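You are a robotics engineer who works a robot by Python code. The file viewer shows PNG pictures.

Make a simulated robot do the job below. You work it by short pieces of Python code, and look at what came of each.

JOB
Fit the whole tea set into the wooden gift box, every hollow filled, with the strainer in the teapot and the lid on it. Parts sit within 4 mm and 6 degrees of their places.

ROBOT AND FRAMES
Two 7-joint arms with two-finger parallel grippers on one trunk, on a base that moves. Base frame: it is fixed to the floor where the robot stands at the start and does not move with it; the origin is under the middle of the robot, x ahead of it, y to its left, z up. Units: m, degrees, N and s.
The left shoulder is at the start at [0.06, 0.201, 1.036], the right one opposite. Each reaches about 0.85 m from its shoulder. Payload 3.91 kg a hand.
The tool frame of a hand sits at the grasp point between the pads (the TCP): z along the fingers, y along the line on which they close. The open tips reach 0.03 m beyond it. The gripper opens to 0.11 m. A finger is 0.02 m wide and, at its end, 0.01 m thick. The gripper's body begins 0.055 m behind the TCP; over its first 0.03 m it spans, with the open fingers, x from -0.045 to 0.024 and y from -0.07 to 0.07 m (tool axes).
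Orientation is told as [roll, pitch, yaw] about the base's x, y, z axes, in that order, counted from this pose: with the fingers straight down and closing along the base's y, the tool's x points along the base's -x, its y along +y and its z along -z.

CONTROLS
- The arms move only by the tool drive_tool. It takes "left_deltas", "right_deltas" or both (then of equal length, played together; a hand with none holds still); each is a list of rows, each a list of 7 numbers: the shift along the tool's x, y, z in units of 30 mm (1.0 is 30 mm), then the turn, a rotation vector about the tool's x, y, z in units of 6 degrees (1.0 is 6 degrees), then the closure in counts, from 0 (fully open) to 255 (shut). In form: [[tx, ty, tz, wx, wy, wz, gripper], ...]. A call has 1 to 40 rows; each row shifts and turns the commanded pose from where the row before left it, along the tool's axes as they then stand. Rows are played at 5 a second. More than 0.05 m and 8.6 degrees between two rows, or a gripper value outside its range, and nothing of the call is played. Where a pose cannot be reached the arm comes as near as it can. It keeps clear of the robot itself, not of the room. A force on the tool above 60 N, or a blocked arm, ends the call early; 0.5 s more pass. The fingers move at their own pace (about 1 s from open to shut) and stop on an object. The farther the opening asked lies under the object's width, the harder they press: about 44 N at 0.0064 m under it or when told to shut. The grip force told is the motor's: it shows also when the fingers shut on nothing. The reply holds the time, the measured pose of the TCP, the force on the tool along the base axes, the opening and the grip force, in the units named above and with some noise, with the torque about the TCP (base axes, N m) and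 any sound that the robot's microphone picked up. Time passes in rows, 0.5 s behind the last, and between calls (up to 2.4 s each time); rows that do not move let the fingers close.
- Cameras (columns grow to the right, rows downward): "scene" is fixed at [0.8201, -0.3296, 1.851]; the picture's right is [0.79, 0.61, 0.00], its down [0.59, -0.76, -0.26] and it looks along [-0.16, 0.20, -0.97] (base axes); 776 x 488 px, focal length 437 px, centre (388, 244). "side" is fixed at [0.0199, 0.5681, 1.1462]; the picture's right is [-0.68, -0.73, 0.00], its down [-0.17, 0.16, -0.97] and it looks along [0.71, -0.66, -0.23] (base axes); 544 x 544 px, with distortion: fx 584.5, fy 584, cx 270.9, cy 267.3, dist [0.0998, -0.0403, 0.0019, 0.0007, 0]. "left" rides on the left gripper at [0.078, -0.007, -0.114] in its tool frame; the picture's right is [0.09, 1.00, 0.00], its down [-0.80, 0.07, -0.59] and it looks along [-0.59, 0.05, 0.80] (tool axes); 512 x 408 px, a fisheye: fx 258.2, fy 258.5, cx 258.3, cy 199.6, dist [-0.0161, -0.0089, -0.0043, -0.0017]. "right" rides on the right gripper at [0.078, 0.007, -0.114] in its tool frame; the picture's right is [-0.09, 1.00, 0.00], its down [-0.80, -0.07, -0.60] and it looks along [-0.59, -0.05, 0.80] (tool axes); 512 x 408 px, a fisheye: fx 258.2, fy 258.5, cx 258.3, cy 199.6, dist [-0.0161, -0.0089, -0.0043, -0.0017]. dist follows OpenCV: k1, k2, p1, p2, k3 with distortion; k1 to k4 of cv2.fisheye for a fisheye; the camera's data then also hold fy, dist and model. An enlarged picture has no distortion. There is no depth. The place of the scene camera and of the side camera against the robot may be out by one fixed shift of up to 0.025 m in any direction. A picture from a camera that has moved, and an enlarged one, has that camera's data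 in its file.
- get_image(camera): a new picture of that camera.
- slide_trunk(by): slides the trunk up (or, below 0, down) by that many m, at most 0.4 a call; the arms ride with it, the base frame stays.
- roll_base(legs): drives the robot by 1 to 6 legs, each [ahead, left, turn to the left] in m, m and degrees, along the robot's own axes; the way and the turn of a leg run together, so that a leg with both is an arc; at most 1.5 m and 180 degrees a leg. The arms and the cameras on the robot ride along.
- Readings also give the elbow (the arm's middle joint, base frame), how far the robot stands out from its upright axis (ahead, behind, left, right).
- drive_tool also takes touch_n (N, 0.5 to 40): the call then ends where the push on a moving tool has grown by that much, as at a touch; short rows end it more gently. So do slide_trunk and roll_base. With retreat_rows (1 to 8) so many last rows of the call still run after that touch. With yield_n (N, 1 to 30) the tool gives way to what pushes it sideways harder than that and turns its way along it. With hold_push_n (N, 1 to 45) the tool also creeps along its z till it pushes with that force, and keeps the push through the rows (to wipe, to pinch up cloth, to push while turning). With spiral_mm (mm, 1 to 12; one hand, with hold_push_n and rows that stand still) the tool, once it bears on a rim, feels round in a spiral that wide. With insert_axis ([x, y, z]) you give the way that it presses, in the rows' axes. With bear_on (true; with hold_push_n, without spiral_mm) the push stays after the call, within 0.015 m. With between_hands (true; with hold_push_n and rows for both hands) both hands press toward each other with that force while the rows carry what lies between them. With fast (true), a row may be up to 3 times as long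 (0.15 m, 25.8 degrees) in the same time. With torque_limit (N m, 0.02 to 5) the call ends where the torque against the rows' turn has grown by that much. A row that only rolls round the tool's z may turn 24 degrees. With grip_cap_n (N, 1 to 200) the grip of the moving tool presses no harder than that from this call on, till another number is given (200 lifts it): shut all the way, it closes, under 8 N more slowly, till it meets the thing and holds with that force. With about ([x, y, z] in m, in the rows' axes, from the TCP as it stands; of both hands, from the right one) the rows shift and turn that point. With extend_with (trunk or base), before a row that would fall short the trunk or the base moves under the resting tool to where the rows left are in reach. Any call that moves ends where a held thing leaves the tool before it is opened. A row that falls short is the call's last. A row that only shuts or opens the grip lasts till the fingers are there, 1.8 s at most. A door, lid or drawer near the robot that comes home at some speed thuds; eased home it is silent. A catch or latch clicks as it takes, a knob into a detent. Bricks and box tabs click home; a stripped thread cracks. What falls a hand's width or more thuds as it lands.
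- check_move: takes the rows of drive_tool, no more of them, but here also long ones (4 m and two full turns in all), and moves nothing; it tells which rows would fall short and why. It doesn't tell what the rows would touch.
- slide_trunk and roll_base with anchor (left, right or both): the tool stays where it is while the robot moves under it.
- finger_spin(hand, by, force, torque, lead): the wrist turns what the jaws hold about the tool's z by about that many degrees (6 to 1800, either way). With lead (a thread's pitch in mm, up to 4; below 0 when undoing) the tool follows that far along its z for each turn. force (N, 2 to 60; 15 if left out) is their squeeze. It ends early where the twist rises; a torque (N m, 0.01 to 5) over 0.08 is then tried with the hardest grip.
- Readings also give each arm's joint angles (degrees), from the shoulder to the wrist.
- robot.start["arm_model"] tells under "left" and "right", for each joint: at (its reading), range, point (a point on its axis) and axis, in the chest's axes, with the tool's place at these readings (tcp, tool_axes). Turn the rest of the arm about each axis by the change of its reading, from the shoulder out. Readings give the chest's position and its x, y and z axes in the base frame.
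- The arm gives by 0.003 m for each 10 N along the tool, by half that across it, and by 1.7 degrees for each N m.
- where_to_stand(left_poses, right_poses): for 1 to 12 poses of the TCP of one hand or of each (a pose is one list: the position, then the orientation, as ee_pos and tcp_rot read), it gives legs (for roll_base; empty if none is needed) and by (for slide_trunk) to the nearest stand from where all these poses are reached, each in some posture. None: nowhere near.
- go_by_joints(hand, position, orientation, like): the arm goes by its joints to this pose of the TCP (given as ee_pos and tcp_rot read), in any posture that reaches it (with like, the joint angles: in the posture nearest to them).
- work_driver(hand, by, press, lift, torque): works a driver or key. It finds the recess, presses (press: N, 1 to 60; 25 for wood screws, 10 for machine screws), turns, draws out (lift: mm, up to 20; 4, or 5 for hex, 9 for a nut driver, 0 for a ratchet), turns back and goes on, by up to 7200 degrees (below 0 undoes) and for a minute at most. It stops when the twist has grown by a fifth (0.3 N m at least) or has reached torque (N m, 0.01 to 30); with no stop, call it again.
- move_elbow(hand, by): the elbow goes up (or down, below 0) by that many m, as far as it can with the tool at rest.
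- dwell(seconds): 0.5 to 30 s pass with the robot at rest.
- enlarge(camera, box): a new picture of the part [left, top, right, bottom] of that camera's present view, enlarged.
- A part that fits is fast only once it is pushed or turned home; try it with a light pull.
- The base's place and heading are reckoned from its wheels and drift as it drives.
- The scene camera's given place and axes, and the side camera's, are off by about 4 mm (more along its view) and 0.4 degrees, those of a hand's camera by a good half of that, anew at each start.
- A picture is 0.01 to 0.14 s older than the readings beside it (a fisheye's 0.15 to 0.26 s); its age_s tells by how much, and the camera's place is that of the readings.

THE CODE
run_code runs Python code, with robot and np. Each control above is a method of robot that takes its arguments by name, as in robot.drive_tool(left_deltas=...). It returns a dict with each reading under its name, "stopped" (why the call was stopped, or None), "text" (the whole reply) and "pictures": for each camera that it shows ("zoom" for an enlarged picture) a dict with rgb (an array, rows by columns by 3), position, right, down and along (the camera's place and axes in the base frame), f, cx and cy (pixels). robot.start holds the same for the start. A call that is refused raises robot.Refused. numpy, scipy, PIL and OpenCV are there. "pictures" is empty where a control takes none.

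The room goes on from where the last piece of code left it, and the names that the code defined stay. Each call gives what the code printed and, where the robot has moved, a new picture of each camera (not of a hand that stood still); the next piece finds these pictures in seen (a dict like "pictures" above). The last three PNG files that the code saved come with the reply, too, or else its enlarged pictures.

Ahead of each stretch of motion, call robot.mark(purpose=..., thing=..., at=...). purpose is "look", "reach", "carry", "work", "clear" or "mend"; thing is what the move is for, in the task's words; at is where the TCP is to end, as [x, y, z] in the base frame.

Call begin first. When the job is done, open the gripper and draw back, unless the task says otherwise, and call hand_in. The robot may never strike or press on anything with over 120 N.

Request:
begin()

```text
The code runs in /workdir/runs/start0.
time_s: 0.0
left_ee_pos: [0.4235, 0.1414, 1.1026]
left_tcp_rot: [0.0, 0.0, 0.1]
left_contact_force: [-0.3, -0.2, -0.7]
left_moment: [-0.01, 0.0, 0.02]
left_gripper_width: 0.11
left_grip_force: 0.0
left_joint angles: [-19.7, 15.8, 3.7, 90.8, -19.6, 82.1, 27.5]
left_elbow: [0.1443, 0.286, 1.3525]
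right_ee_pos: [0.3629, -0.1032, 1.1075]
right_tcp_rot: [0.0, 0.1, 0.1]
right_contact_force: [1.1, -0.1, -0.1]
right_moment: [0.02, -0.01, 0.03]
right_gripper_width: 0.1098
right_grip_force: 0.0
right_joint angles: [-25.3, 10.3, 7.5, 99.3, -18.3, 82.2, 37.2]
right_elbow: [0.1175, -0.2893, 1.3573]
trunk travel left (down, up): [-0.48, 0.11]
robot x, y, heading: [-0.0035, 0.0006, 0.4]
stands out: [0.473, 0.287, 0.356, 0.364]
chest position: [0.0006, 0.0005, 1.0343]
chest axes: [[1.0, 0.0, -0.0014], [0.0, 1.0, 0.0], [0.0014, 0.0, 1.0]]
at 0 s; pictures: scene, right, left, side
```

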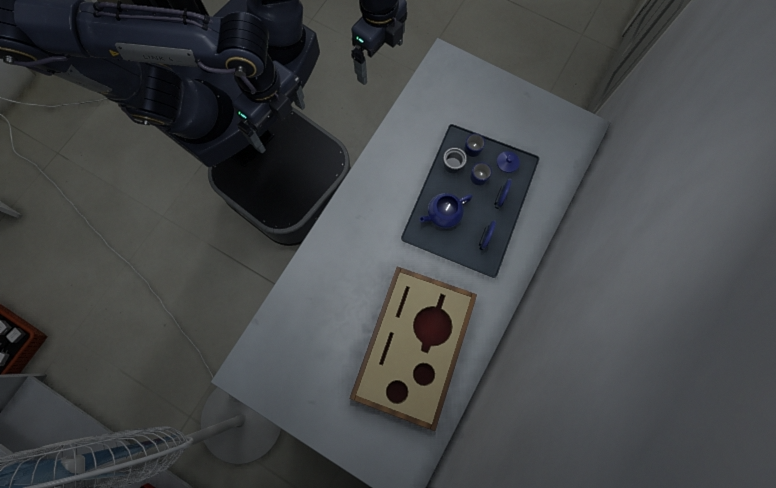

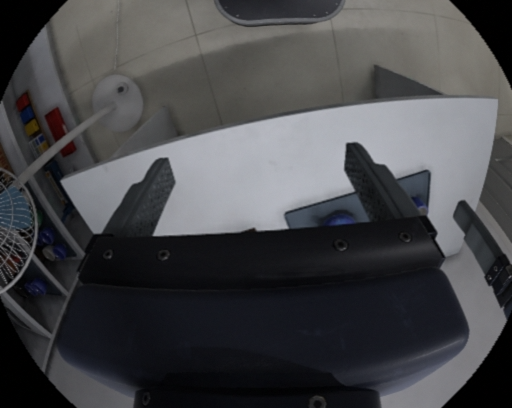

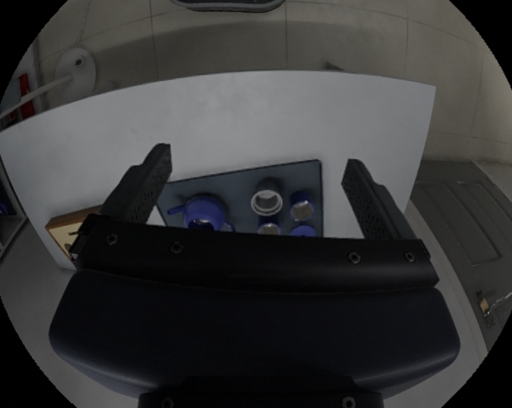

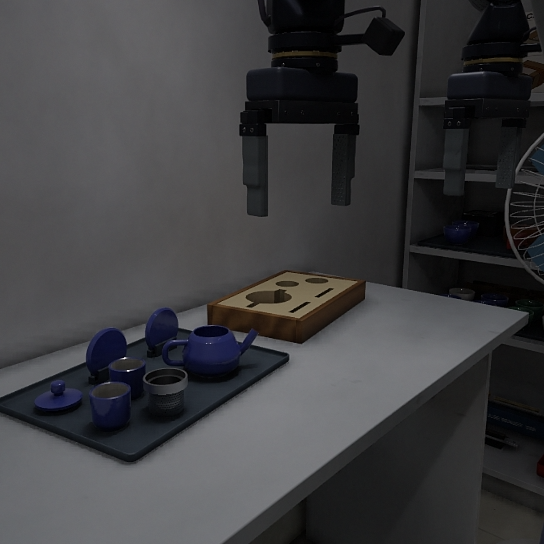

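```python
from PIL import Image
import json
print(robot.start.keys())
for k,v in robot.start['pictures'].items():
    print(k,{a:b for a,b in v.items() if a!='rgb'})
print(robot.start['arm_model'])
def save(p,name,gain=1.0):
    a=np.clip(255*(p['rgb'].astype(float)/255)**(1/gain),0,255).astype(np.uint8)
    Image.fromarray(a).save(name)
z1=robot.enlarge(camera='scene',box=[395,115,555,285])['pictures']['zoom']
z2=robot.enlarge(camera='scene',box=[330,260,510,440])['pictures']['zoom']
z3=robot.enlarge(camera='side',box=[15,285,285,455])['pictures']['zoom']
for z,n in((z1,'z1'),(z2,'z2'),(z3,'z3')):
    print(z['rgb'].shape,{a:b for a,b in z.items() if a!='rgb'})
    save(z,n+'.png',1.5)
```

```text
dict_keys(['stopped', 'text', 'time_s', 'left_ee_pos', 'left_tcp_rot', 'left_contact_force', 'left_moment', 'left_gripper_width', 'left_grip_force', 'left_joint angles', 'left_elbow', 'right_ee_pos', 'right_tcp_rot', 'right_contact_force', 'right_moment', 'right_gripper_width', 'right_grip_force', 'right_joint angles', 'right_elbow', 'trunk travel left (down, up)', 'robot x, y, heading', 'stands out', 'chest position', 'chest axes', 'pictures', 'arm_model'])
scene {'position': array([ 0.8201, -0.3296,  1.851 ]), 'right': array([0.7896, 0.6137, 0.    ]), 'down': array([ 0.593 , -0.7629, -0.2575]), 'along': array([-0.158 ,  0.2033, -0.9663]), 'f': 437.2, 'cx': 388.0, 'cy': 244.0, 'age_s': 0.041}
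right {'position': array([ 0.2852, -0.0986,  1.2237]), 'right': array([8.850e-02, 9.961e-01, 2.000e-04]), 'down': array([ 0.8016, -0.0713,  0.5937]), 'along': array([ 0.5914, -0.0524, -0.8047]), 'f': 258.2, 'cx': 258.3, 'cy': 199.6, 'fy': 258.5, 'dist': array([-0.0161, -0.0089, -0.0043, -0.0017]), 'model': 'fisheye', 'age_s': 0.222}
left {'position': array([0.3474, 0.1354, 1.2163]), 'right': array([-8.710e-02,  9.962e-01,  2.000e-04]), 'down': array([0.8014, 0.07  , 0.594 ]), 'along': array([ 0.5918,  0.0519, -0.8044]), 'f': 258.2, 'cx': 258.3, 'cy': 199.6, 'fy': 258.5, 'dist': array([-0.0161, -0.0089, -0.0043, -0.0017]), 'model': 'fisheye', 'age_s': 0.187}
side {'position': array([0.0199, 0.5681, 1.1462]), 'right': array([-0.6804, -0.7328,  0.    ]), 'down': array([-0.1699,  0.1578, -0.9727]), 'along': array([ 0.7128, -0.6619, -0.2319]), 'f': 584.5, 'cx': 270.9, 'cy': 267.3, 'fy': 584.0, 'dist': array([ 0.0998, -0.0403,  0.0019,  0.0007,  0.    ]), 'model': 'radial', 'age_s': 0.05}
{'left': {'at': [-19.66, 15.8, 3.66, 90.83, -19.57, 82.07, 27.45], 'range': [[-129.0, 129.0], [-84.0, 118.0], [-147.0, 147.0], [2.0, 152.0], [-164.0, 164.0], [-115.0, 115.0], [-172.0, 172.0]], 'point': [[0.0587, 0.1462, -0.1509], [0.0585, 0.2014, 0.0003], [0.0844, 0.2261, 0.0952], [0.1448, 0.2838, 0.3166], [0.2325, 0.2382, 0.303], [0.4191, 0.1413, 0.2741], [0.4192, 0.1413, 0.2041]], 'axis': [[-0.0013, 0.3429, 0.9394], [0.3369, 0.8846, -0.3224], [-0.2552, -0.2438, -0.9357], [0.394, 0.8575, -0.3309], [-0.8792, 0.4565, 0.1362], [0.4609, 0.8874, 0.001], [-0.0021, 0.0, 1.0]], 'slides': [False, False, False, False, False, False, False], 'tcp': [0.4195, 0.1414, 0.0691], 'tool_axes': [[-1.0, -0.0001, -0.0021], [-0.0001, 1.0, 0.0], [0.0021, 0.0, -1.0]]}, 'right': {'at': [-25.33, 10.29, 7.48, 99.26, -18.27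, 82.16, 37.18], 'range': [[-129.0, 129.0], [-84.0, 118.0], [-147.0, 147.0], [2.0, 152.0], [-164.0, 164.0], [-115.0, 115.0], [-172.0, 172.0]], 'point': [[0.0587, -0.1463, -0.1509], [0.0585, -0.2015, 0.0003], [0.0748, -0.2284, 0.0967], [0.1126, -0.2912, 0.3216], [0.1915, -0.2315, 0.3082], [0.359, -0.1044, 0.2796], [0.3591, -0.1044, 0.2096]], 'axis': [[0.0013, 0.3429, -0.9394], [-0.4283, 0.849, 0.3094], [0.1601, -0.2656, 0.9507], [-0.5405, 0.7823, 0.3096], [0.7895, 0.5988, -0.1349], [-0.6044, 0.7967, -0.0011], [0.0019, 0.0001, -1.0]], 'slides': [False, False, False, False, False, False, False], 'tcp': [0.3593, -0.1044, 0.0746], 'tool_axes': [[-1.0, 0.0, -0.0019], [0.0, 1.0, 0.0001], [0.0019, 0.0001, -1.0]]}}
(488, 776, 3) {'position': array([ 0.8201, -0.3296,  1.851 ]), 'right': array([0.7896, 0.6137, 0.    ]), 'down': array([ 0.593 , -0.7629, -0.2575]), 'along': array([-0.158 ,  0.2033, -0.9663]), 'f': 1255.0, 'cx': 138.3, 'cy': 370.3, 'age_s': 0.041}
(488, 776, 3) {'position': array([ 0.8201, -0.3296,  1.851 ]), 'right': array([0.7896, 0.6137, 0.    ]), 'down': array([ 0.593 , -0.7629, -0.2575]), 'along': array([-0.158 ,  0.2033, -0.9663]), 'f': 1185.3, 'cx': 301.2, 'cy': -43.4, 'age_s': 0.041}
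(544, 544, 3) {'position': array([0.0199, 0.5681, 1.1462]), 'right': array([-0.6804, -0.7328,  0.    ]), 'down': array([-0.1699,  0.1578, -0.9727]), 'along': array([ 0.7128, -0.6619, -0.2319]), 'f': 1196.1, 'cx': 515.0, 'cy': 64.2, 'age_s': 0.05}
at 0 s; pictures: z1.png, z2.png, z3.png
```

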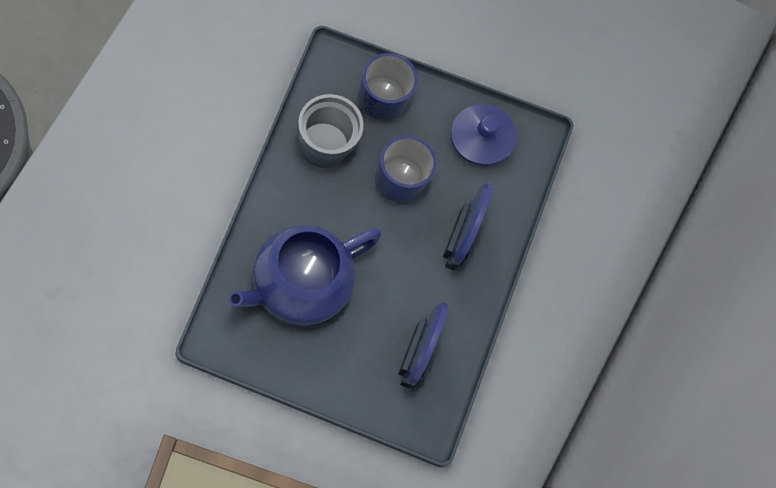

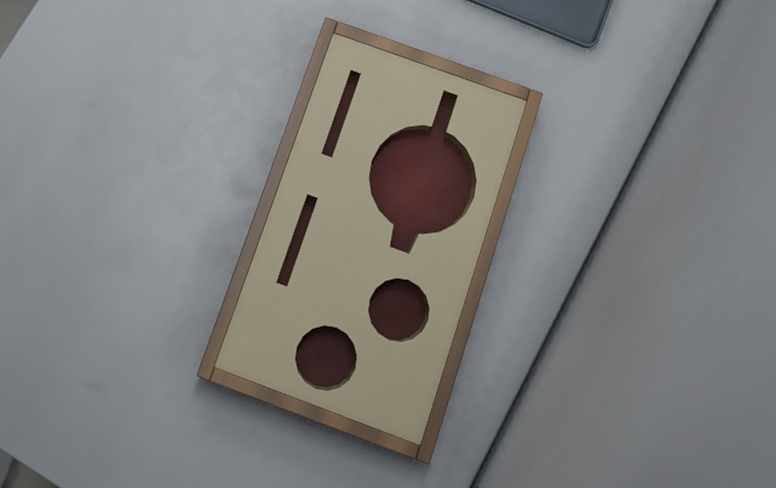

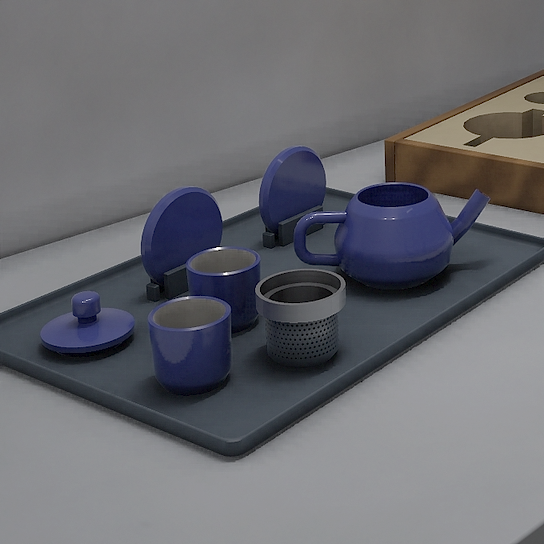

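```python
Z={}
def zoom(cam,box,name,gain=1.5,up=1):
    z=robot.enlarge(camera=cam,box=box)['pictures']['zoom']
    Z[name]=z
    save(z,name+'.png',gain)
    print(name,z['rgb'].shape,z['f'],z['cx'],z['cy'])
    return z
Z['z1']=z1;Z['z2']=z2;Z['z3']=z3
zoom('side',[195,250,375,360],'sbox')
zoom('side',[135,295,265,395],'spot')
zoom('side',[25,315,195,445],'scups')
```

```text
sbox (544, 544, 3) 1771.0 229.6 158.1
spot (544, 544, 3) 2458.9 568.5 -53.2
scups (544, 544, 3) 1904.3 788.5 -90.7
at 0 s; pictures: sbox.png, spot.png, scups.png
```

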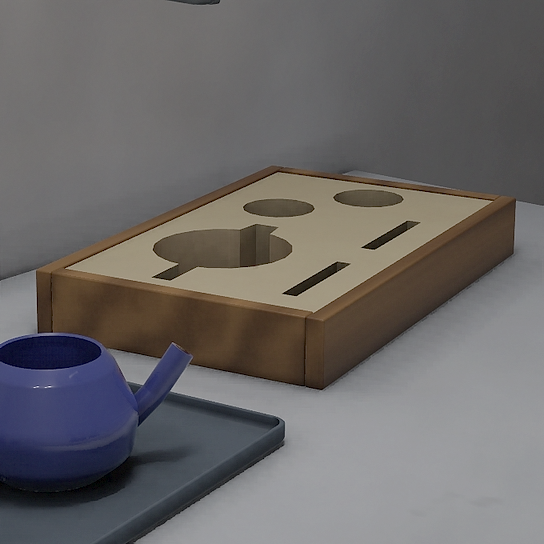

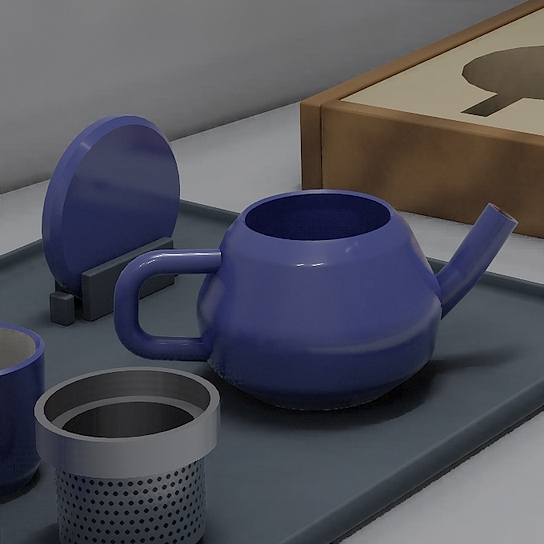

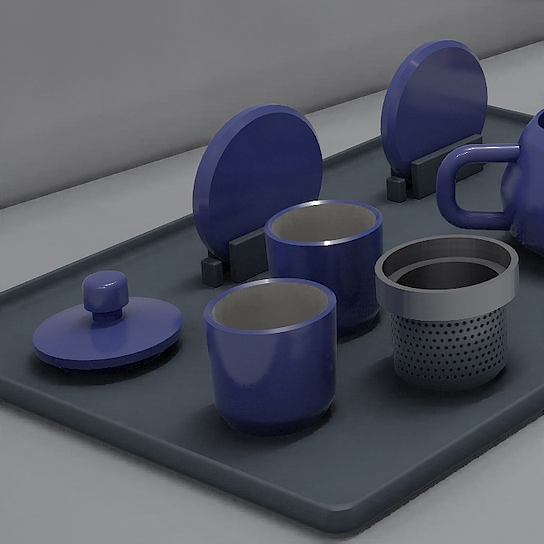

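```python
zoom('scene',[430,120,540,195],'tcups')
zoom('scene',[410,175,525,260],'tpot')
zoom('scene',[370,265,490,365],'tbox')
```

```text
tcups (488, 776, 3) 2844.7 -243.1 806.8
tpot (488, 776, 3) 2510.0 -68.4 396.1
tbox (488, 776, 3) 2133.5 183.0 -102.5
at 0 s; pictures: tcups.png, tpot.png, tbox.png
```

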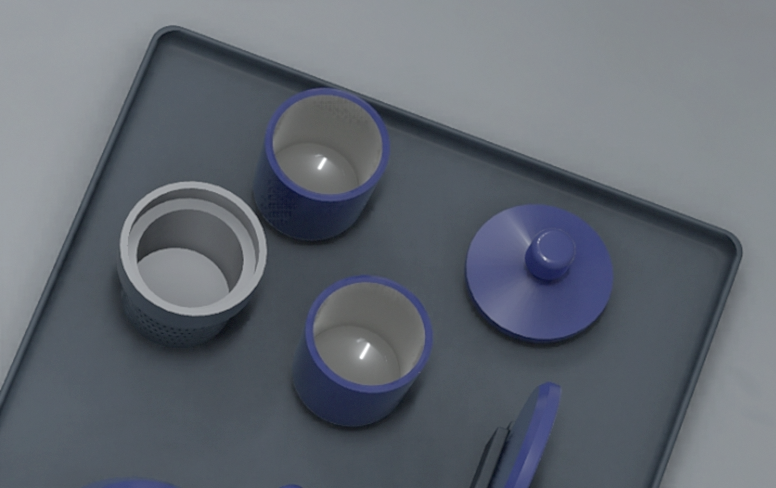

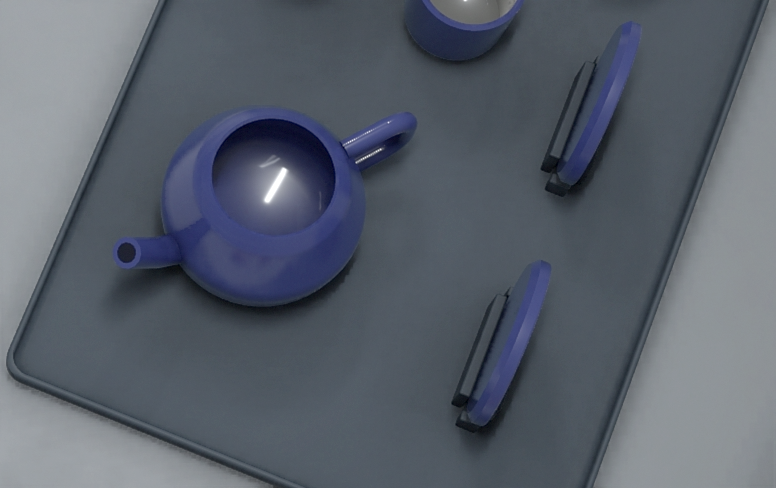

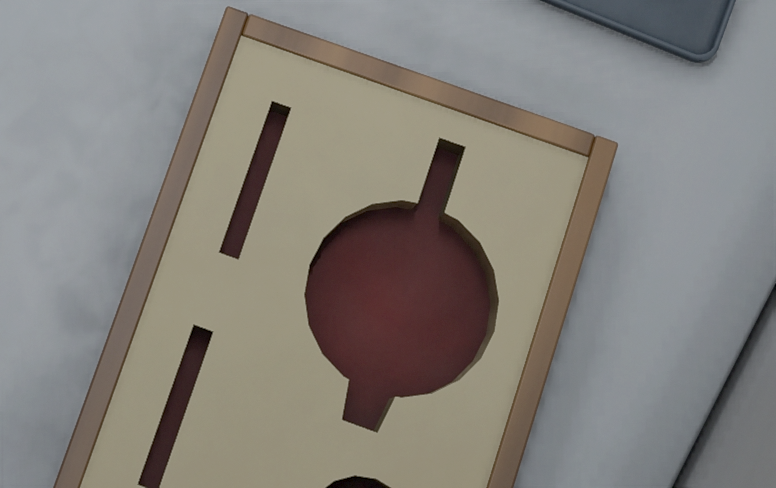

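```python
import cv2
from scipy.spatial.transform import Rotation as Rot
from scipy.optimize import least_squares
def ray(p,u,v):
    fy=p.get('fy',p['f'])
    if 'dist' in p and p.get('model')=='fisheye':
        K=np.array([[p['f'],0,p['cx']],[0,fy,p['cy']],[0,0,1]])
        x,y=cv2.fisheye.undistortPoints(np.array([[[u,v]]],float),K,np.array(p['dist']))[0,0]
    elif 'dist' in p:
        K=np.array([[p['f'],0,p['cx']],[0,fy,p['cy']],[0,0,1]])
        x,y=cv2.undistortPoints(np.array([[[u,v]]],float),K,np.array(p['dist']))[0,0]
    else:
        x,y=(u-p['cx'])/p['f'],(v-p['cy'])/fy
    d=p['right']*x+p['down']*y+p['along']
    return np.array(p['position'],float),d/np.linalg.norm(d)
def proj(p,X):
    X=np.atleast_2d(X)-p['position']
    c=np.stack([X@p['right'],X@p['down'],X@p['along']],1)
    fy=p.get('fy',p['f'])
    x,y=c[:,0]/c[:,2],c[:,1]/c[:,2]
    if 'dist' in p and p.get('model')=='fisheye':
        r=np.hypot(c[:,0],c[:,1]);th=np.arctan2(r,c[:,2]);k=p['dist']
        td=th*(1+k[0]*th**2+k[1]*th**4+k[2]*th**6+k[3]*th**8)
        x,y=c[:,0]/r*td,c[:,1]/r*td
    elif 'dist' in p:
        k1,k2,p1,p2,k3=p['dist'];r2=x*x+y*y;s=1+k1*r2+k2*r2**2+k3*r2**3
        x,y=x*s+2*p1*x*y+p2*(r2+2*x*x),y*s+p1*(r2+2*y*y)+2*p2*x*y
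    return np.stack([p['f']*x+p['cx'],fy*y+p['cy']],1)
def onz(p,u,v,z):
    o,d=ray(p,u,v);return o+d*(z-o[2])/d[2]
def tri(*obs):
    A=np.zeros((3,3));b=np.zeros(3);rs=[]
    for p,u,v in obs:
        o,d=ray(p,u,v);M=np.eye(3)-np.outer(d,d);A+=M;b+=M@o;rs.append((o,M))
    X=np.linalg.solve(A,b)
    return X,[round(1000*np.linalg.norm(M@(X-o)),1) for o,M in rs]
np.set_printoptions(precision=4,suppress=True,linewidth=150)
print('knob',tri((Z['tcups'],554,247),(Z['scups'],105,277)))
print('cupA',tri((Z['tcups'],327,144),(Z['scups'],270,306)))
print('cupB',tri((Z['tcups'],369,334),(Z['scups'],324,222)))
print('strainer',tri((Z['tcups'],193,249),(Z['scups'],447,264)))
print('pot',tri((Z['tpot'],274,178),(Z['spot'],317,216)))
print('spout',tri((Z['tpot'],127,252),(Z['spot'],502,213)))
print('box c1',tri((Z['tbox'],227,7),(Z['sbox'],324,320)))
print('box c2',tri((Z['tbox'],617,143),(Z['sbox'],36,269)))
print('box c3',tri((Z['z2'],197,376),(Z['sbox'],516,198)))
print('box c4',tri((Z['z2'],429,463),(Z['sbox'],272,165)))
zoom('left',[150,150,340,250],'l0')
zoom('side',[225,110,385,230],'sfing')
zoom('scene',[225,10,405,165],'tfing')
```

```text
knob (array([0.7603, 0.2708, 0.8085]), [np.float64(2.2), np.float64(2.2)])
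cupA (array([0.6642, 0.2453, 0.8205]), [np.float64(1.9), np.float64(1.9)])
cupB (array([0.7244, 0.1876, 0.8209]), [np.float64(1.8), np.float64(1.8)])
strainer (array([0.6488, 0.174 , 0.8219]), [np.float64(1.5), np.float64(1.5)])
pot (array([0.7118, 0.0503, 0.839 ]), [np.float64(1.4), np.float64(1.4)])
spout (array([ 0.6812, -0.0132,  0.8329]), [np.float64(1.2), np.float64(1.2)])
box c1 (array([ 0.7028, -0.1421,  0.8145]), [np.float64(0.6), np.float64(0.6)])
box c2 (array([ 0.8949, -0.0783,  0.8155]), [np.float64(1.7), np.float64(1.7)])
box c3 (array([ 0.8029, -0.4477,  0.8143]), [np.float64(0.1), np.float64(0.1)])
box c4 (array([ 0.9942, -0.3834,  0.816 ]), [np.float64(0.7), np.float64(0.7)])
l0 (512, 512, 3) 650.6 295.5 254.6
sfing (544, 544, 3) 1993.3 156.5 602.4
tfing (488, 776, 3) 1376.5 617.8 736.7
at 0 s; pictures: l0.png, sfing.png, tfing.png
```

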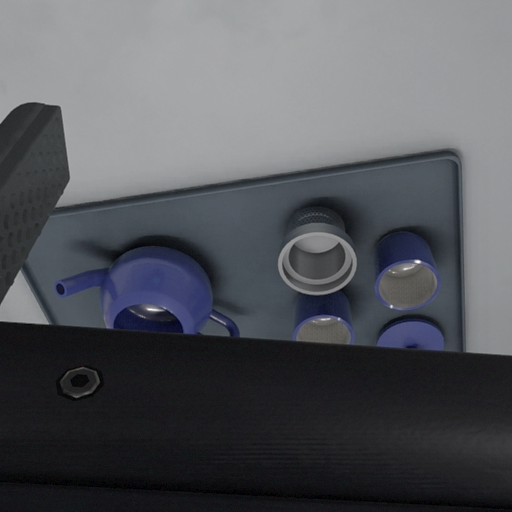

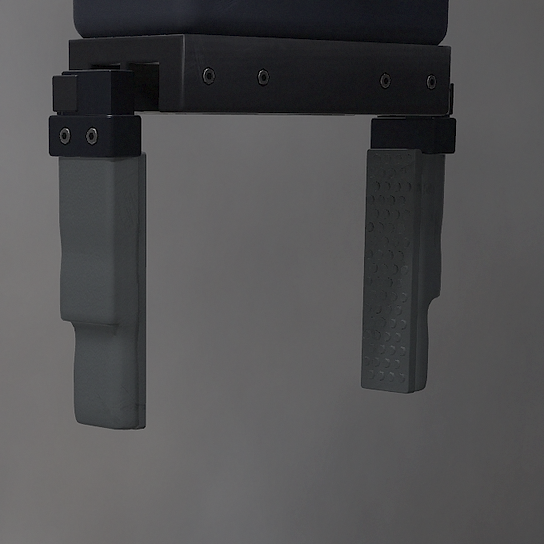

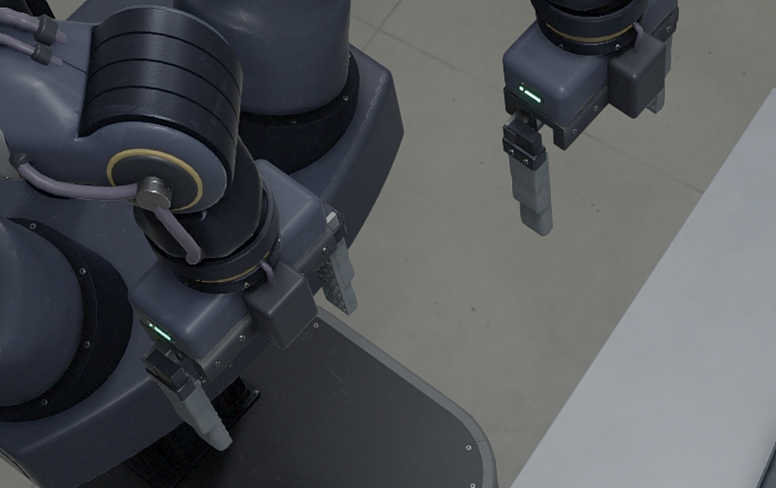

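```python
S=robot.start
for h in ('left','right'):
    P=np.array(S[h+'_ee_pos'])
    for dy in (-.055,.055):
        for dx in (-.01,.01):
            X=P+[dx,dy,-.03]
            print(h,dx,dy,proj(Z['sfing'],X),proj(Z['tfing'],X))
print('strainer',tri((Z['tcups'],193,249),(Z['l0'],317,262)),proj(Z['l0'],[0.6488, 0.174 , 0.8219]))
print('spout',tri((Z['tpot'],127,252),(Z['l0'],60,289)),proj(Z['l0'],[ 0.6812, -0.0132,  0.8329]))
print('cupA',tri((Z['tcups'],327,144),(Z['l0'],407,286)),proj(Z['l0'],[0.6642, 0.2453, 0.8205]))
zoom('side',[425,100,544,210],'sfingR')
zoom('scene',[230,75,320,165],'tfingR')
zoom('scene',[325,10,415,100],'tfingL')
```

```text
left -0.01 -0.055 [[431.9389 371.8742]] [[517.3455 189.6921]]
left 0.01 -0.055 [[382.707  366.3458]] [[541.2035 205.95  ]]
left -0.01 0.055 [[173.279  404.6438]] [[620.4161  77.8362]]
left 0.01 0.055 [[124.2316 397.5566]] [[644.0482  93.3149]]
right -0.01 -0.055 [[986.5334 318.9989]] [[193.7813 401.2409]]
right 0.01 -0.055 [[934.4708 315.3464]] [[217.696  419.1382]]
right -0.01 0.055 [[834.9324 340.1197]] [[310.3555 278.284 ]]
right 0.01 0.055 [[780.4576 335.6278]] [[334.0801 295.2801]]
strainer (array([0.6472, 0.1773, 0.8153]), [np.float64(1.3), np.float64(1.3)]) [[311.349  267.6353]]
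spout (array([ 0.6794, -0.0151,  0.832 ]), [np.float64(1.5), np.float64(1.5)]) [[ 64.13   292.9458]]
cupA (array([0.6631, 0.2491, 0.8163]), [np.float64(2.9), np.float64(2.9)]) [[399.544  288.2656]]
sfingR (544, 544, 3) 2752.2 -716.1 794.4
tfingR (488, 776, 3) 2370.6 1000.7 916.4
tfingL (488, 776, 3) 2370.6 485.6 1268.8
at 0 s; pictures: sfingR.png, tfingR.png, tfingL.png
```

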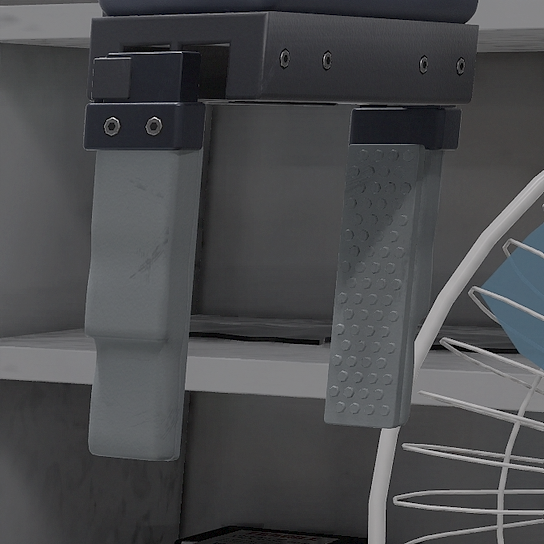

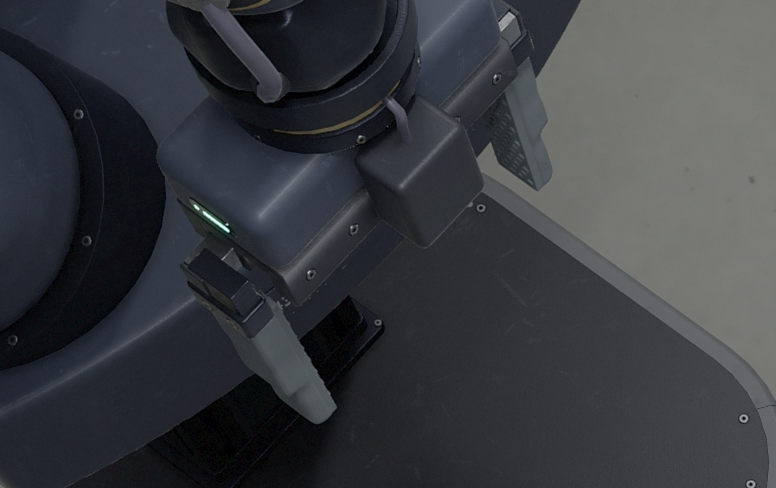

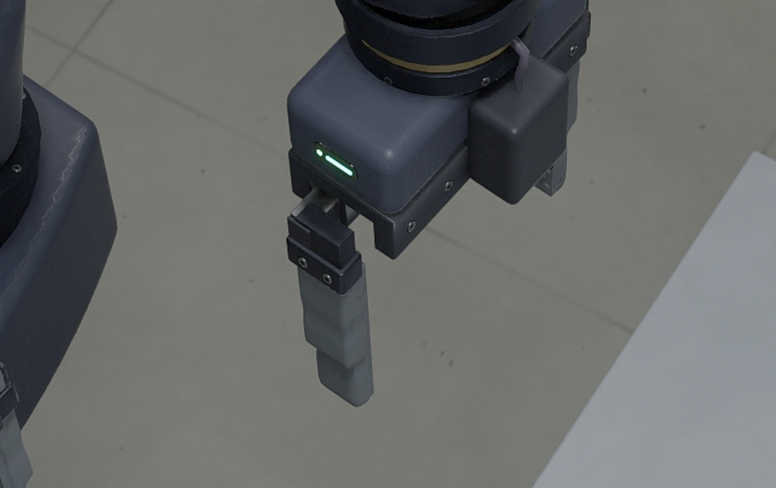

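```python
PL=np.array(S['left_ee_pos']);PR=np.array(S['right_ee_pos'])
camof={'z1':'scene','z2':'scene','z3':'side','l0':'left'}
def cam_name(n):
    if n in camof: return camof[n]
    return {'s':'side','t':'scene','l':'left','r':'right'}[n[0]]
known=[('sfing',PL+[.01,-.055,-.03],361,387),('sfing',PL+[-.01,-.055,-.03],409,393),('sfing',PL+[-.01,.055,-.03],146,428),
('sfingR',PR+[.01,-.055,-.03],324,423),('sfingR',PR+[-.01,-.055,-.03],394,428),('sfingR',PR+[-.01,.055,-.03],179,459),
('tfingR',PR+[.01,-.055,-.03],337,408),('tfingR',PR+[.01,.055,-.03],538,191),
('tfingL',PL+[.01,-.055,-.03],374,393),('tfingL',PL+[.01,.055,-.03],552,196)]
free={'knob':[('tcups',554,247),('scups',105,277)],
'cupA':[('tcups',327,144),('scups',270,306),('l0',407,286)],
'cupB':[('tcups',369,334),('scups',324,222)],
'str':[('tcups',193,249),('scups',447,264),('l0',317,262)],
'pot':[('tpot',274,178),('spot',317,216)],
'spout':[('tpot',127,252),('spot',502,213),('l0',60,289)],
'c1':[('tbox',227,7),('sbox',324,320)],'c2':[('tbox',617,143),('sbox',36,269)],
'c3':[('z2',197,376),('sbox',516,198)],'c4':[('z2',429,463),('sbox',272,165)]}
def corr(p,dt,dr):
    q=dict(p);R=Rot.from_rotvec(dr).as_matrix()
    q['position']=p['position']+dt
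    for k in('right','down','along'): q[k]=R@p[k]
    return q
names=list(free)
X0=np.array([tri(*[(Z[n],u,v) for n,u,v in free[k]])[0] for k in names])
def unpack(x):
    sh=x[:3]
    C={'scene':(sh+x[3:6],x[6:9]),'side':(sh+x[9:12],x[12:15]),'left':(x[15:18],x[18:21])}
    return C,x[21:].reshape(-1,3)
def res(x):
    C,X=unpack(x);r=[]
    r+=list(x[:3]/.015)+list(x[3:6]/.003)+list(x[6:9]/np.radians(.3))+list(x[9:12]/.003)+list(x[12:15]/np.radians(.3))+list(x[15:18]/.0015)+list(x[18:21]/np.radians(.15))
    for n,P,u,v in known:
        r+=list((proj(corr(Z[n],*C[cam_name(n)]),P)[0]-[u,v])/2.5)
    for k,P in zip(names,X):
        for n,u,v in free[k]:
            r+=list((proj(corr(Z[n],*C[cam_name(n)]),P)[0]-[u,v])/1.5)
    return np.array(r)
sol=least_squares(res,np.r_[np.zeros(21),X0.ravel()],x_scale=.001)
C,X=unpack(sol.x)
print(sol.cost,sol.x[:3]);print({k:(v[0],np.degrees(v[1])) for k,v in C.items()})
cov=np.linalg.inv(sol.jac.T@sol.jac);sd=np.sqrt(np.diag(cov))[21:].reshape(-1,3)
for k,P,s in zip(names,X,sd): print(k,P,s)
print(np.round(sol.fun,1))
```

```text
7.856590700370459 [-0.0098 -0.0008  0.0079]
{'scene': (array([-0.0118,  0.0001,  0.0084]), array([ 0.1724,  0.0066, -0.0229])), 'side': (array([-0.0081, -0.0017,  0.0076]), array([-0.0215,  0.1115, -0.0177])), 'left': (array([ 0.0001,  0.0001, -0.0009]), array([0.0027, 0.0432, 0.0261]))}
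knob [0.7475 0.2724 0.818 ] [0.0014 0.0015 0.0019]
cupA [0.6515 0.2472 0.8302] [0.0011 0.0012 0.0016]
cupB [0.7116 0.1896 0.8302] [0.0012 0.0013 0.0017]
str [0.6359 0.1764 0.8313] [0.0011 0.0011 0.0015]
pot [0.6991 0.0528 0.8478] [0.0012 0.0011 0.0016]
spout [ 0.6686 -0.0107  0.8418] [0.0011 0.001  0.0016]
c1 [ 0.6903 -0.1392  0.8231] [0.0013 0.0012 0.0019]
c2 [ 0.8821 -0.076   0.8237] [0.0018 0.0014 0.0024]
c3 [ 0.7906 -0.4448  0.8224] [0.002  0.0021 0.0027]
c4 [ 0.9817 -0.3809  0.8236] [0.0026 0.002  0.0033]
[-0.7 -0.1  0.5 -0.7  0.3  0.2  0.6  0.  -0.1  0.6 -0.3 -0.1 -0.1  0.4 -0.1  0.1  0.1 -0.6  0.   0.3  0.2 -1.1 -0.2 -1.  -0.2  0.6 -0.2 -0.5 -0.1
 -0.2  0.2  1.3  0.4  0.4 -1.2 -0.6  0.7  0.3 -0.4 -0.8  1.2  0.1 -0.1  0.1  0.1  0.3 -0.1 -0.  -0.2 -0.3 -0.7  0.  -0.   0.   0.  -0.2 -0.2 -0.1
  0.3 -0.5  0.6  0.2 -0.   0.1  0.   0.1  0.2  0.4 -0.2  0.8 -0.1 -0.2  0.  -0.2 -0.   0.3 -0.1  0.4  0.1 -0.3 -0.  -0.3  0.  -0.1  0.  -0.1 -0. ]
at 0 s; pictures: none, as the robot has not moved
```

```python
def ZC(n): return corr(Z[n],*C[cam_name(n)]) if cam_name(n) in C else Z[n]
def vert(n,u,v,P):
    # height on vertical through P nearest to ray, and lateral offset
    o,d=ray(ZC(n),u,v);t=((P[:2]-o[:2])@d[:2])/(d[:2]@d[:2]);Q=o+t*d
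    return round(Q[2],4),round(np.linalg.norm(Q[:2]-P[:2]),4)
PT=dict(zip(names,X))
print('table at c1',vert('sbox',324,389,PT['c1']),'c3',vert('sbox',513,254,PT['c3']))
print('tray corner',tri((ZC('tcups'),160,28),(ZC('scups'),338,511)))
print('tray corner2',tri((ZC('tpot'),8,372),(ZC('sbox'),283,421)))
print('cupA r',vert('scups',204,312,PT['cupA']),vert('scups',336,301,PT['cupA']))
print('cupB r',vert('scups',265,226,PT['cupB']),vert('scups',383,218,PT['cupB']))
print('str r',vert('scups',375,268,PT['str']),vert('scups',519,260,PT['str']),vert('scups',393,350,PT['str']),vert('scups',506,350,PT['str']))
print('pot r',vert('spot',244,219,PT['pot']),vert('spot',391,213,PT['pot']),vert('spot',197,310,PT['pot']),vert('spot',442,305,PT['pot']),vert('spot',434,350,PT['pot']),vert('spot',410,226,PT['pot']))
print('lid r',vert('scups',32,338,PT['knob']),vert('scups',182,319,PT['knob']),vert('scups',83,285,PT['knob']),vert('scups',128,283,PT['knob']),vert('scups',129,302,PT['knob']),vert('scups',122,316,PT['knob']))
zoom('scene',[350,330,450,420],'tbox2')
zoom('side',[80,340,195,440],'sc2')
zoom('side',[75,300,190,395],'ssau')
```

```text
table at c1 (np.float64(0.7807), np.float64(0.0008)) c3 (np.float64(0.7795), np.float64(0.0002))
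tray corner (array([0.56  , 0.2712, 0.7911]), [np.float64(1.2), np.float64(1.2)])
tray corner2 (array([ 0.6536, -0.0712,  0.79  ]), [np.float64(0.6), np.float64(0.6)])
cupA r (np.float64(0.8312), np.float64(0.0245)) (np.float64(0.8293), np.float64(0.0251))
cupB r (np.float64(0.8312), np.float64(0.0246)) (np.float64(0.8298), np.float64(0.025))
str r (np.float64(0.8326), np.float64(0.0286)) (np.float64(0.8313), np.float64(0.0292)) (np.float64(0.7957), np.float64(0.0232)) (np.float64(0.7915), np.float64(0.0227))
pot r (np.float64(0.848), np.float64(0.0266)) (np.float64(0.8483), np.float64(0.027)) (np.float64(0.8139), np.float64(0.0447)) (np.float64(0.8122), np.float64(0.0453)) (np.float64(0.7943), np.float64(0.0422)) (np.float64(0.8432), np.float64(0.0339))
lid r (np.float64(0.7962), np.float64(0.0304)) (np.float64(0.7945), np.float64(0.0291)) (np.float64(0.8159), np.float64(0.0089)) (np.float64(0.814), np.float64(0.0088)) (np.float64(0.8054), np.float64(0.0085)) (np.float64(0.7995), np.float64(0.0053))
tbox2 (488, 776, 3) 2370.6 322.9 -466.3
sc2 (544, 544, 3) 2798.8 903.7 -309.1
ssau (544, 544, 3) 2800.8 928.9 -109.3
at 0 s; pictures: tbox2.png, sc2.png, ssau.png
```

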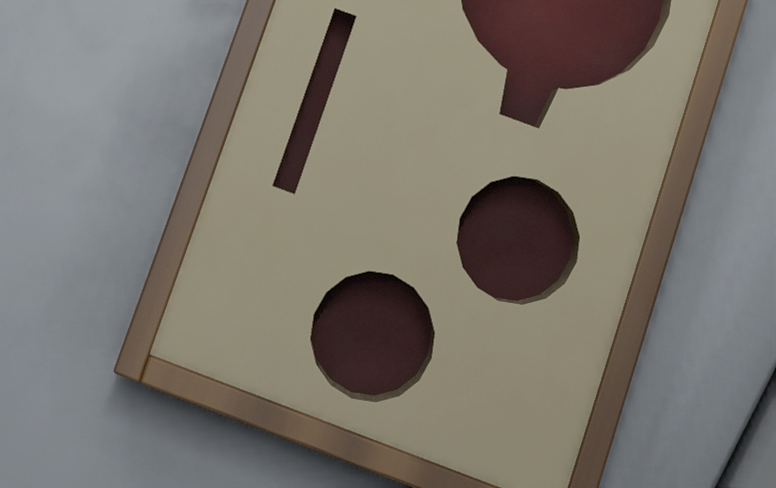

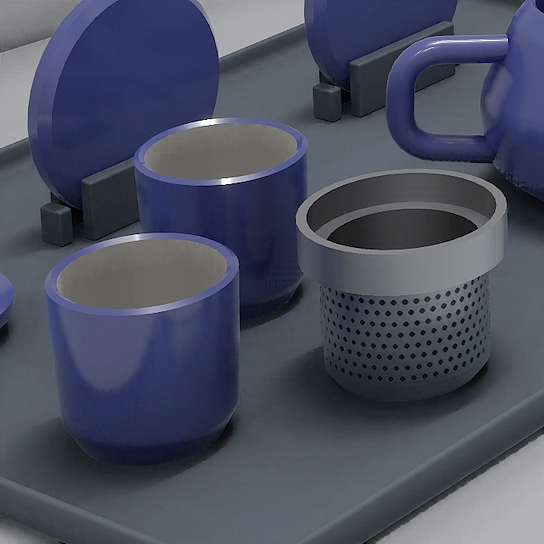

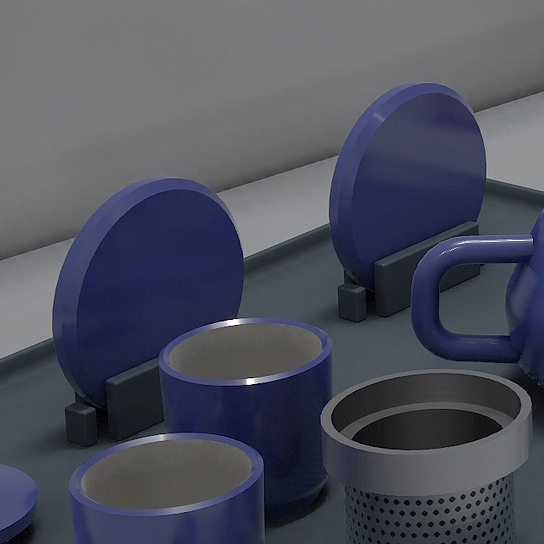

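```python
zoom('side',[240,265,340,320],'sb2')
zoom('scene',[405,290,465,355],'tb3',gain=2.0)
zoom('scene',[380,355,445,410],'tb4',gain=2.0)
```

```text
sb2 (544, 544, 3) 3182.6 168.3 134.9
tb3 (488, 776, 3) 3282.3 35.1 -345.4
tb4 (488, 776, 3) 3879.1 170.6 -984.9
at 0 s; pictures: sb2.png, tb3.png, tb4.png
```

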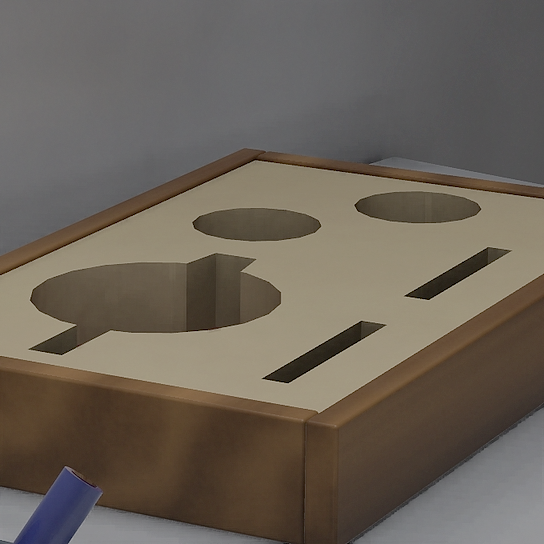

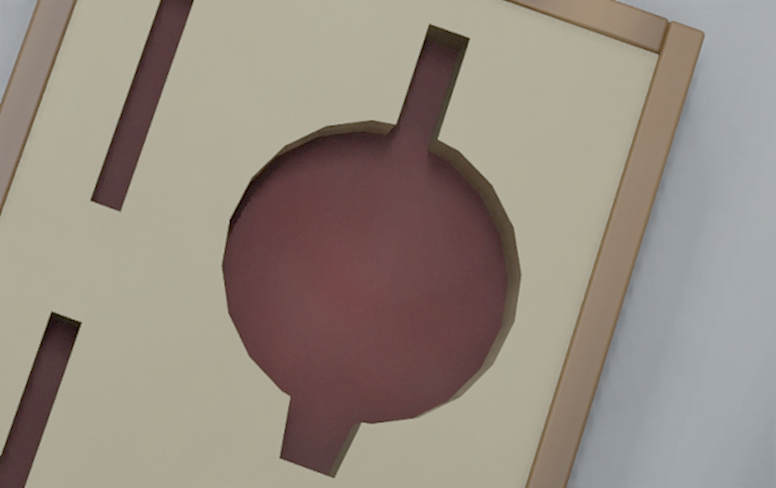

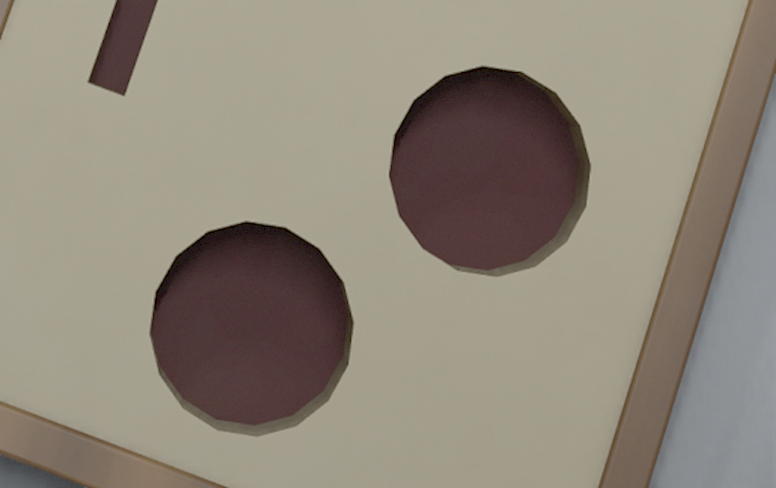

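```python
foam={'s1a':[('tbox',272,101),('sb2',288,382)],'s1b':[('tbox',291,107),('sb2',262,378)],
's1c':[('tbox',219,253),('sb2',386,324)],'s1d':[('tbox',238,259),('sb2',361,321)],
's2a':[('tbox',194,324),('sb2',428,299)],'s2b':[('tbox',213,331),('sb2',404,295)],
's2c':[('tbox2',273,186),('sb2',511,250)],'s2d':[('tbox2',295,194),('sb2',488,247)],
'ha':[('tb3',429,24),('sb2',62,354)],'hb':[('tb3',470,38),('sb2',28,348)],
'pa':[('tb3',280,458),('sb2',256,259)],'pb':[('tb3',334,477),('sb2',215,253)]}
FP={}
for k,o in foam.items():
    P,e=tri(*[(ZC(n),u,v) for n,u,v in o]);FP[k]=P;print(k,P,e)
zf=np.mean([p[2] for p in FP.values()]);print(zf)
def fitcirc(pts):
    pts=np.array(pts)[:,:2];A=np.c_[2*pts,np.ones(len(pts))];s=np.linalg.lstsq(A,(pts**2).sum(1),rcond=None)[0]
    r=np.sqrt(s[2]+s[:2]@s[:2]);return s[:2],round(r,4),round(np.std(np.linalg.norm(pts-s[:2],axis=1)),5)
def holes(p,z,thr=None):
    g=p['rgb'][...,1].astype(float)
    return g
for n in ('tb3','tb4'):
    p=ZC(n);g=p['rgb'][...,1];print(n,g[100,300],g[250,515] if n=='tb3' else g[430,255],g[250,370])
    m=(g<0.8*g[100,300]).astype(np.uint8)
    cs,_=cv2.findContours(m,cv2.RETR_LIST,cv2.CHAIN_APPROX_NONE)
    for c in cs:
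        if cv2.contourArea(c)>15000:
            pts=np.array([onz(p,u,v,zf) for u,v in c[:,0]])
            cc,r,s=fitcirc(pts)
            for it in range(6):
                d=np.linalg.norm(pts[:,:2]-cc,axis=1);k=np.abs(d-np.median(d))<max(.001,.01/(it*2+1));cc,r,s=fitcirc(pts[k])
            print(n,cv2.contourArea(c),cc,r,s)
for a in ('s1','s2'):
    q=[onz(ZC(foam[a+k][0][0]),*foam[a+k][0][1:],zf) for k in 'abcd']
    d=(q[0]+q[1]-q[2]-q[3])/2
    print(a,np.mean(q,0),np.linalg.norm(d),np.degrees(np.arctan2(d[1],d[0])),np.linalg.norm(q[0]-q[1]),np.linalg.norm(q[2]-q[3]))
d=(FP['ha']+FP['hb']-FP['pa']-FP['pb'])/2;print(np.degrees(np.arctan2(d[1],d[0])),(FP['ha']+FP['hb'])/2,(FP['pa']+FP['pb'])/2,np.linalg.norm(FP['ha']-FP['hb']),np.linalg.norm(FP['pa']-FP['pb']))
print('depth',vert('tb3',457,50,FP['hb']))
print('handle',tri((ZC('tpot'),345,148),(ZC('spot'),221,256)),onz(ZC('tpot'),417,119,.825),vert('spot',114,310,PT['pot']))
```

```text
s1a [ 0.7364 -0.1628  0.8218] [np.float64(0.1), np.float64(0.1)]
s1b [ 0.7455 -0.1594  0.8218] [np.float64(0.1), np.float64(0.1)]
s1c [ 0.761  -0.2373  0.8215] [np.float64(0.0), np.float64(0.0)]
s1d [ 0.77   -0.2339  0.8213] [np.float64(0.1), np.float64(0.1)]
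s2a [ 0.772  -0.2713  0.8217] [np.float64(0.1), np.float64(0.1)]
s2b [ 0.7812 -0.2684  0.8218] [np.float64(0.0), np.float64(0.0)]
s2c [ 0.7967 -0.3459  0.8213] [np.float64(0.0), np.float64(0.0)]
s2d [ 0.8059 -0.3428  0.8212] [np.float64(0.1), np.float64(0.1)]
ha [ 0.8118 -0.1271  0.8219] [np.float64(0.1), np.float64(0.1)]
hb [ 0.8247 -0.1227  0.822 ] [np.float64(0.0), np.float64(0.0)]
pa [ 0.8546 -0.2635  0.8214] [np.float64(0.1), np.float64(0.1)]
pb [ 0.8712 -0.2578  0.8214] [np.float64(0.1), np.float64(0.1)]
0.8215990336678431
tb3 117 18 21
tb3 79064.0 [ 0.843  -0.2004] 0.0464 0.00021
tb3 34083.0 [ 0.8619 -0.1627] 0.0658 0.00058
tb4 107 38 101
tb4 33930.5 [ 0.8663 -0.3678] 0.0257 0.00017
tb4 32871.0 [ 0.8912 -0.2999] 0.0257 0.00016
tb4 42478.5 [ 0.9413 -0.2896] 0.0356 0.00056
s1 [ 0.7533 -0.1983  0.8216] 0.07852785738755802 108.16287018657094 0.009757716309565527 0.009580356111890679
s2 [ 0.789  -0.3071  0.8216] 0.07848977253654202 108.32752298173808 0.009647700457791397 0.00984905510981562
108.19383128691614 [ 0.8183 -0.1249  0.822 ] [ 0.8629 -0.2606  0.8214] 0.01367597225459397 0.017570211091244094
depth (np.float64(0.793), np.float64(0.0006))
handle (array([0.7137, 0.0864, 0.837 ]), [np.float64(0.7), np.float64(0.7)]) [0.7302 0.1223 0.825 ] (np.float64(0.8168), np.float64(0.0745))
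at 0 s; pictures: none, as the robot has not moved
```

```python
Z['t0']=S['pictures']['scene'];Z['s0']=S['pictures']['side'];Z['r0']=S['pictures']['right'];Z['lfull']=S['pictures']['left']
for uv in ((213,380),(437,39),(608,123),(428,486)): print('table',onz(ZC('t0'),*uv,.78))
print('panels',onz(ZC('r0'),375,66,0),onz(ZC('r0'),165,108,0),'fan',onz(ZC('r0'),121,89,0.03),onz(ZC('t0'),240,423,0.03))
for z in (.75,.8,.85): print('chest front',z,onz(ZC('tfing'),388,75,z),onz(ZC('tfing'),403,130,z))
for z in (.2,.3): print('base front',z,onz(ZC('t0'),349,160,z),onz(ZC('t0'),285,235,z))
# saucer outlines -> disc fit
sau={'A':{'ssau':[(53,320),(58,285),(75,240),(100,208),(130,186),(165,177),(195,181),(222,202),(239,235),(244,265),(241,300),(60,362),(74,390)],
          'tpot':[(633,22),(640,27),(622,25),(639,50),(627,92),(607,135),(588,168),(571,184),(560,178),(608,45)]},
     'B':{'ssau':[(329,210),(334,175),(350,132),(372,103),(395,88),(420,82),(447,87),(468,104),(482,135),(486,165),(483,200),(334,248),(345,270)],
          'tpot':[(543,260),(551,266),(533,263),(549,290),(537,333),(517,377),(497,411),(480,427),(469,420),(519,282)]}}
def disc_pts(c,ang,r,t,bev=0.0015):
    a=np.radians(ang);e=np.array([np.cos(a),np.sin(a),0]);n=np.array([np.sin(a),-np.cos(a),0]);th=np.linspace(0,2*np.pi,180,endpoint=False)
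    ring=np.outer(np.cos(th),e)+np.outer(np.sin(th),[0,0,1])
    return np.vstack([c+ring*rr+n*s for rr,s in ((r-bev,t/2),(r-bev,-t/2),(r,t/2-bev),(r,-t/2+bev))])
def hull_res(p,P,uvs):
    from scipy.spatial import ConvexHull
    q=proj(p,P);h=ConvexHull(q);E=h.equations
    return (np.array(uvs)@E[:,:2].T+E[:,2]).max(1)
SA={}
for k,c0 in (('A',[.79,.17,.823]),('B',[.82,.06,.823])):
    f=lambda x:np.concatenate([hull_res(ZC(n),disc_pts(x[:3],x[3],x[4],x[5]),uv) for n,uv in sau[k].items()])
    s=least_squares(f,c0+[105,.038,.007],x_scale=[.001]*3+[1,.001,.001]);SA[k]=s.x;print(k,s.x,np.round(s.fun,1))
poses=[[.726,.11,.847,0,0,65],[.823,-.14,.855,0,0,108],[.7475,.272,.836,0,0,90],[.7475,.272,.92,0,0,90],[.6515,.247,.85,0,0,90],[.891,-.3,.855,0,0,108],[.866,-.368,.855,0,0,108],[.866,-.368,.93,0,0,108],[.79,.17,.87,0,0,105],[.82,.06,.95,0,0,105]]
print(robot.where_to_stand(right_poses=poses)['text'])
```

```text
table [ 0.5095 -0.6144  0.78  ]
table [0.3638 0.4798 0.78  ]
table [0.8994 0.5481 0.78  ]
table [ 1.044  -0.4847  0.78  ]
panels [0.4288 0.4607 0.    ] [ 0.5724 -0.5957  0.    ] fan [ 0.4142 -0.8024  0.03  ] [ 0.4966 -0.8641  0.03  ]
chest front 0.75 [0.05  0.291 0.75 ] [0.1013 0.2524 0.75  ]
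chest front 0.8 [0.0842 0.263  0.8   ] [0.1332 0.2262 0.8   ]
chest front 0.85 [0.1184 0.2351 0.85  ] [0.1651 0.2    0.85  ]
base front 0.2 [0.188  0.2105 0.2   ] [ 0.1928 -0.1957  0.2   ]
base front 0.3 [0.2254 0.178  0.3   ] [ 0.2299 -0.2037  0.3   ]
A [  0.7897   0.1793   0.8219 105.6322   0.0375   0.0081] [ 0.1 -0.4  0.3 -0.6 -0.7 -0.3  1.5 -0.4 -0.2  0.5  0.4 -0.6  0.8  1.  -0.5 -0.7 -0.1  2.2  0.6 -1.3 -0.9 -0.3  0.3]
B [  0.8208   0.0636   0.8215 105.2877   0.0378   0.0079] [-0.2 -1.   0.1  0.4 -0.6 -0.4  0.2 -0.  -0.3 -0.3  0.3  0.  -0.6  1.7  0.3 -0.6 -0.3  2.1  0.8 -1.5  0.3  0.5  0.3]
legs: [[0.375, 0.075, 0.0]]
by: 0.1
at 0 s; pictures: scene, side
```

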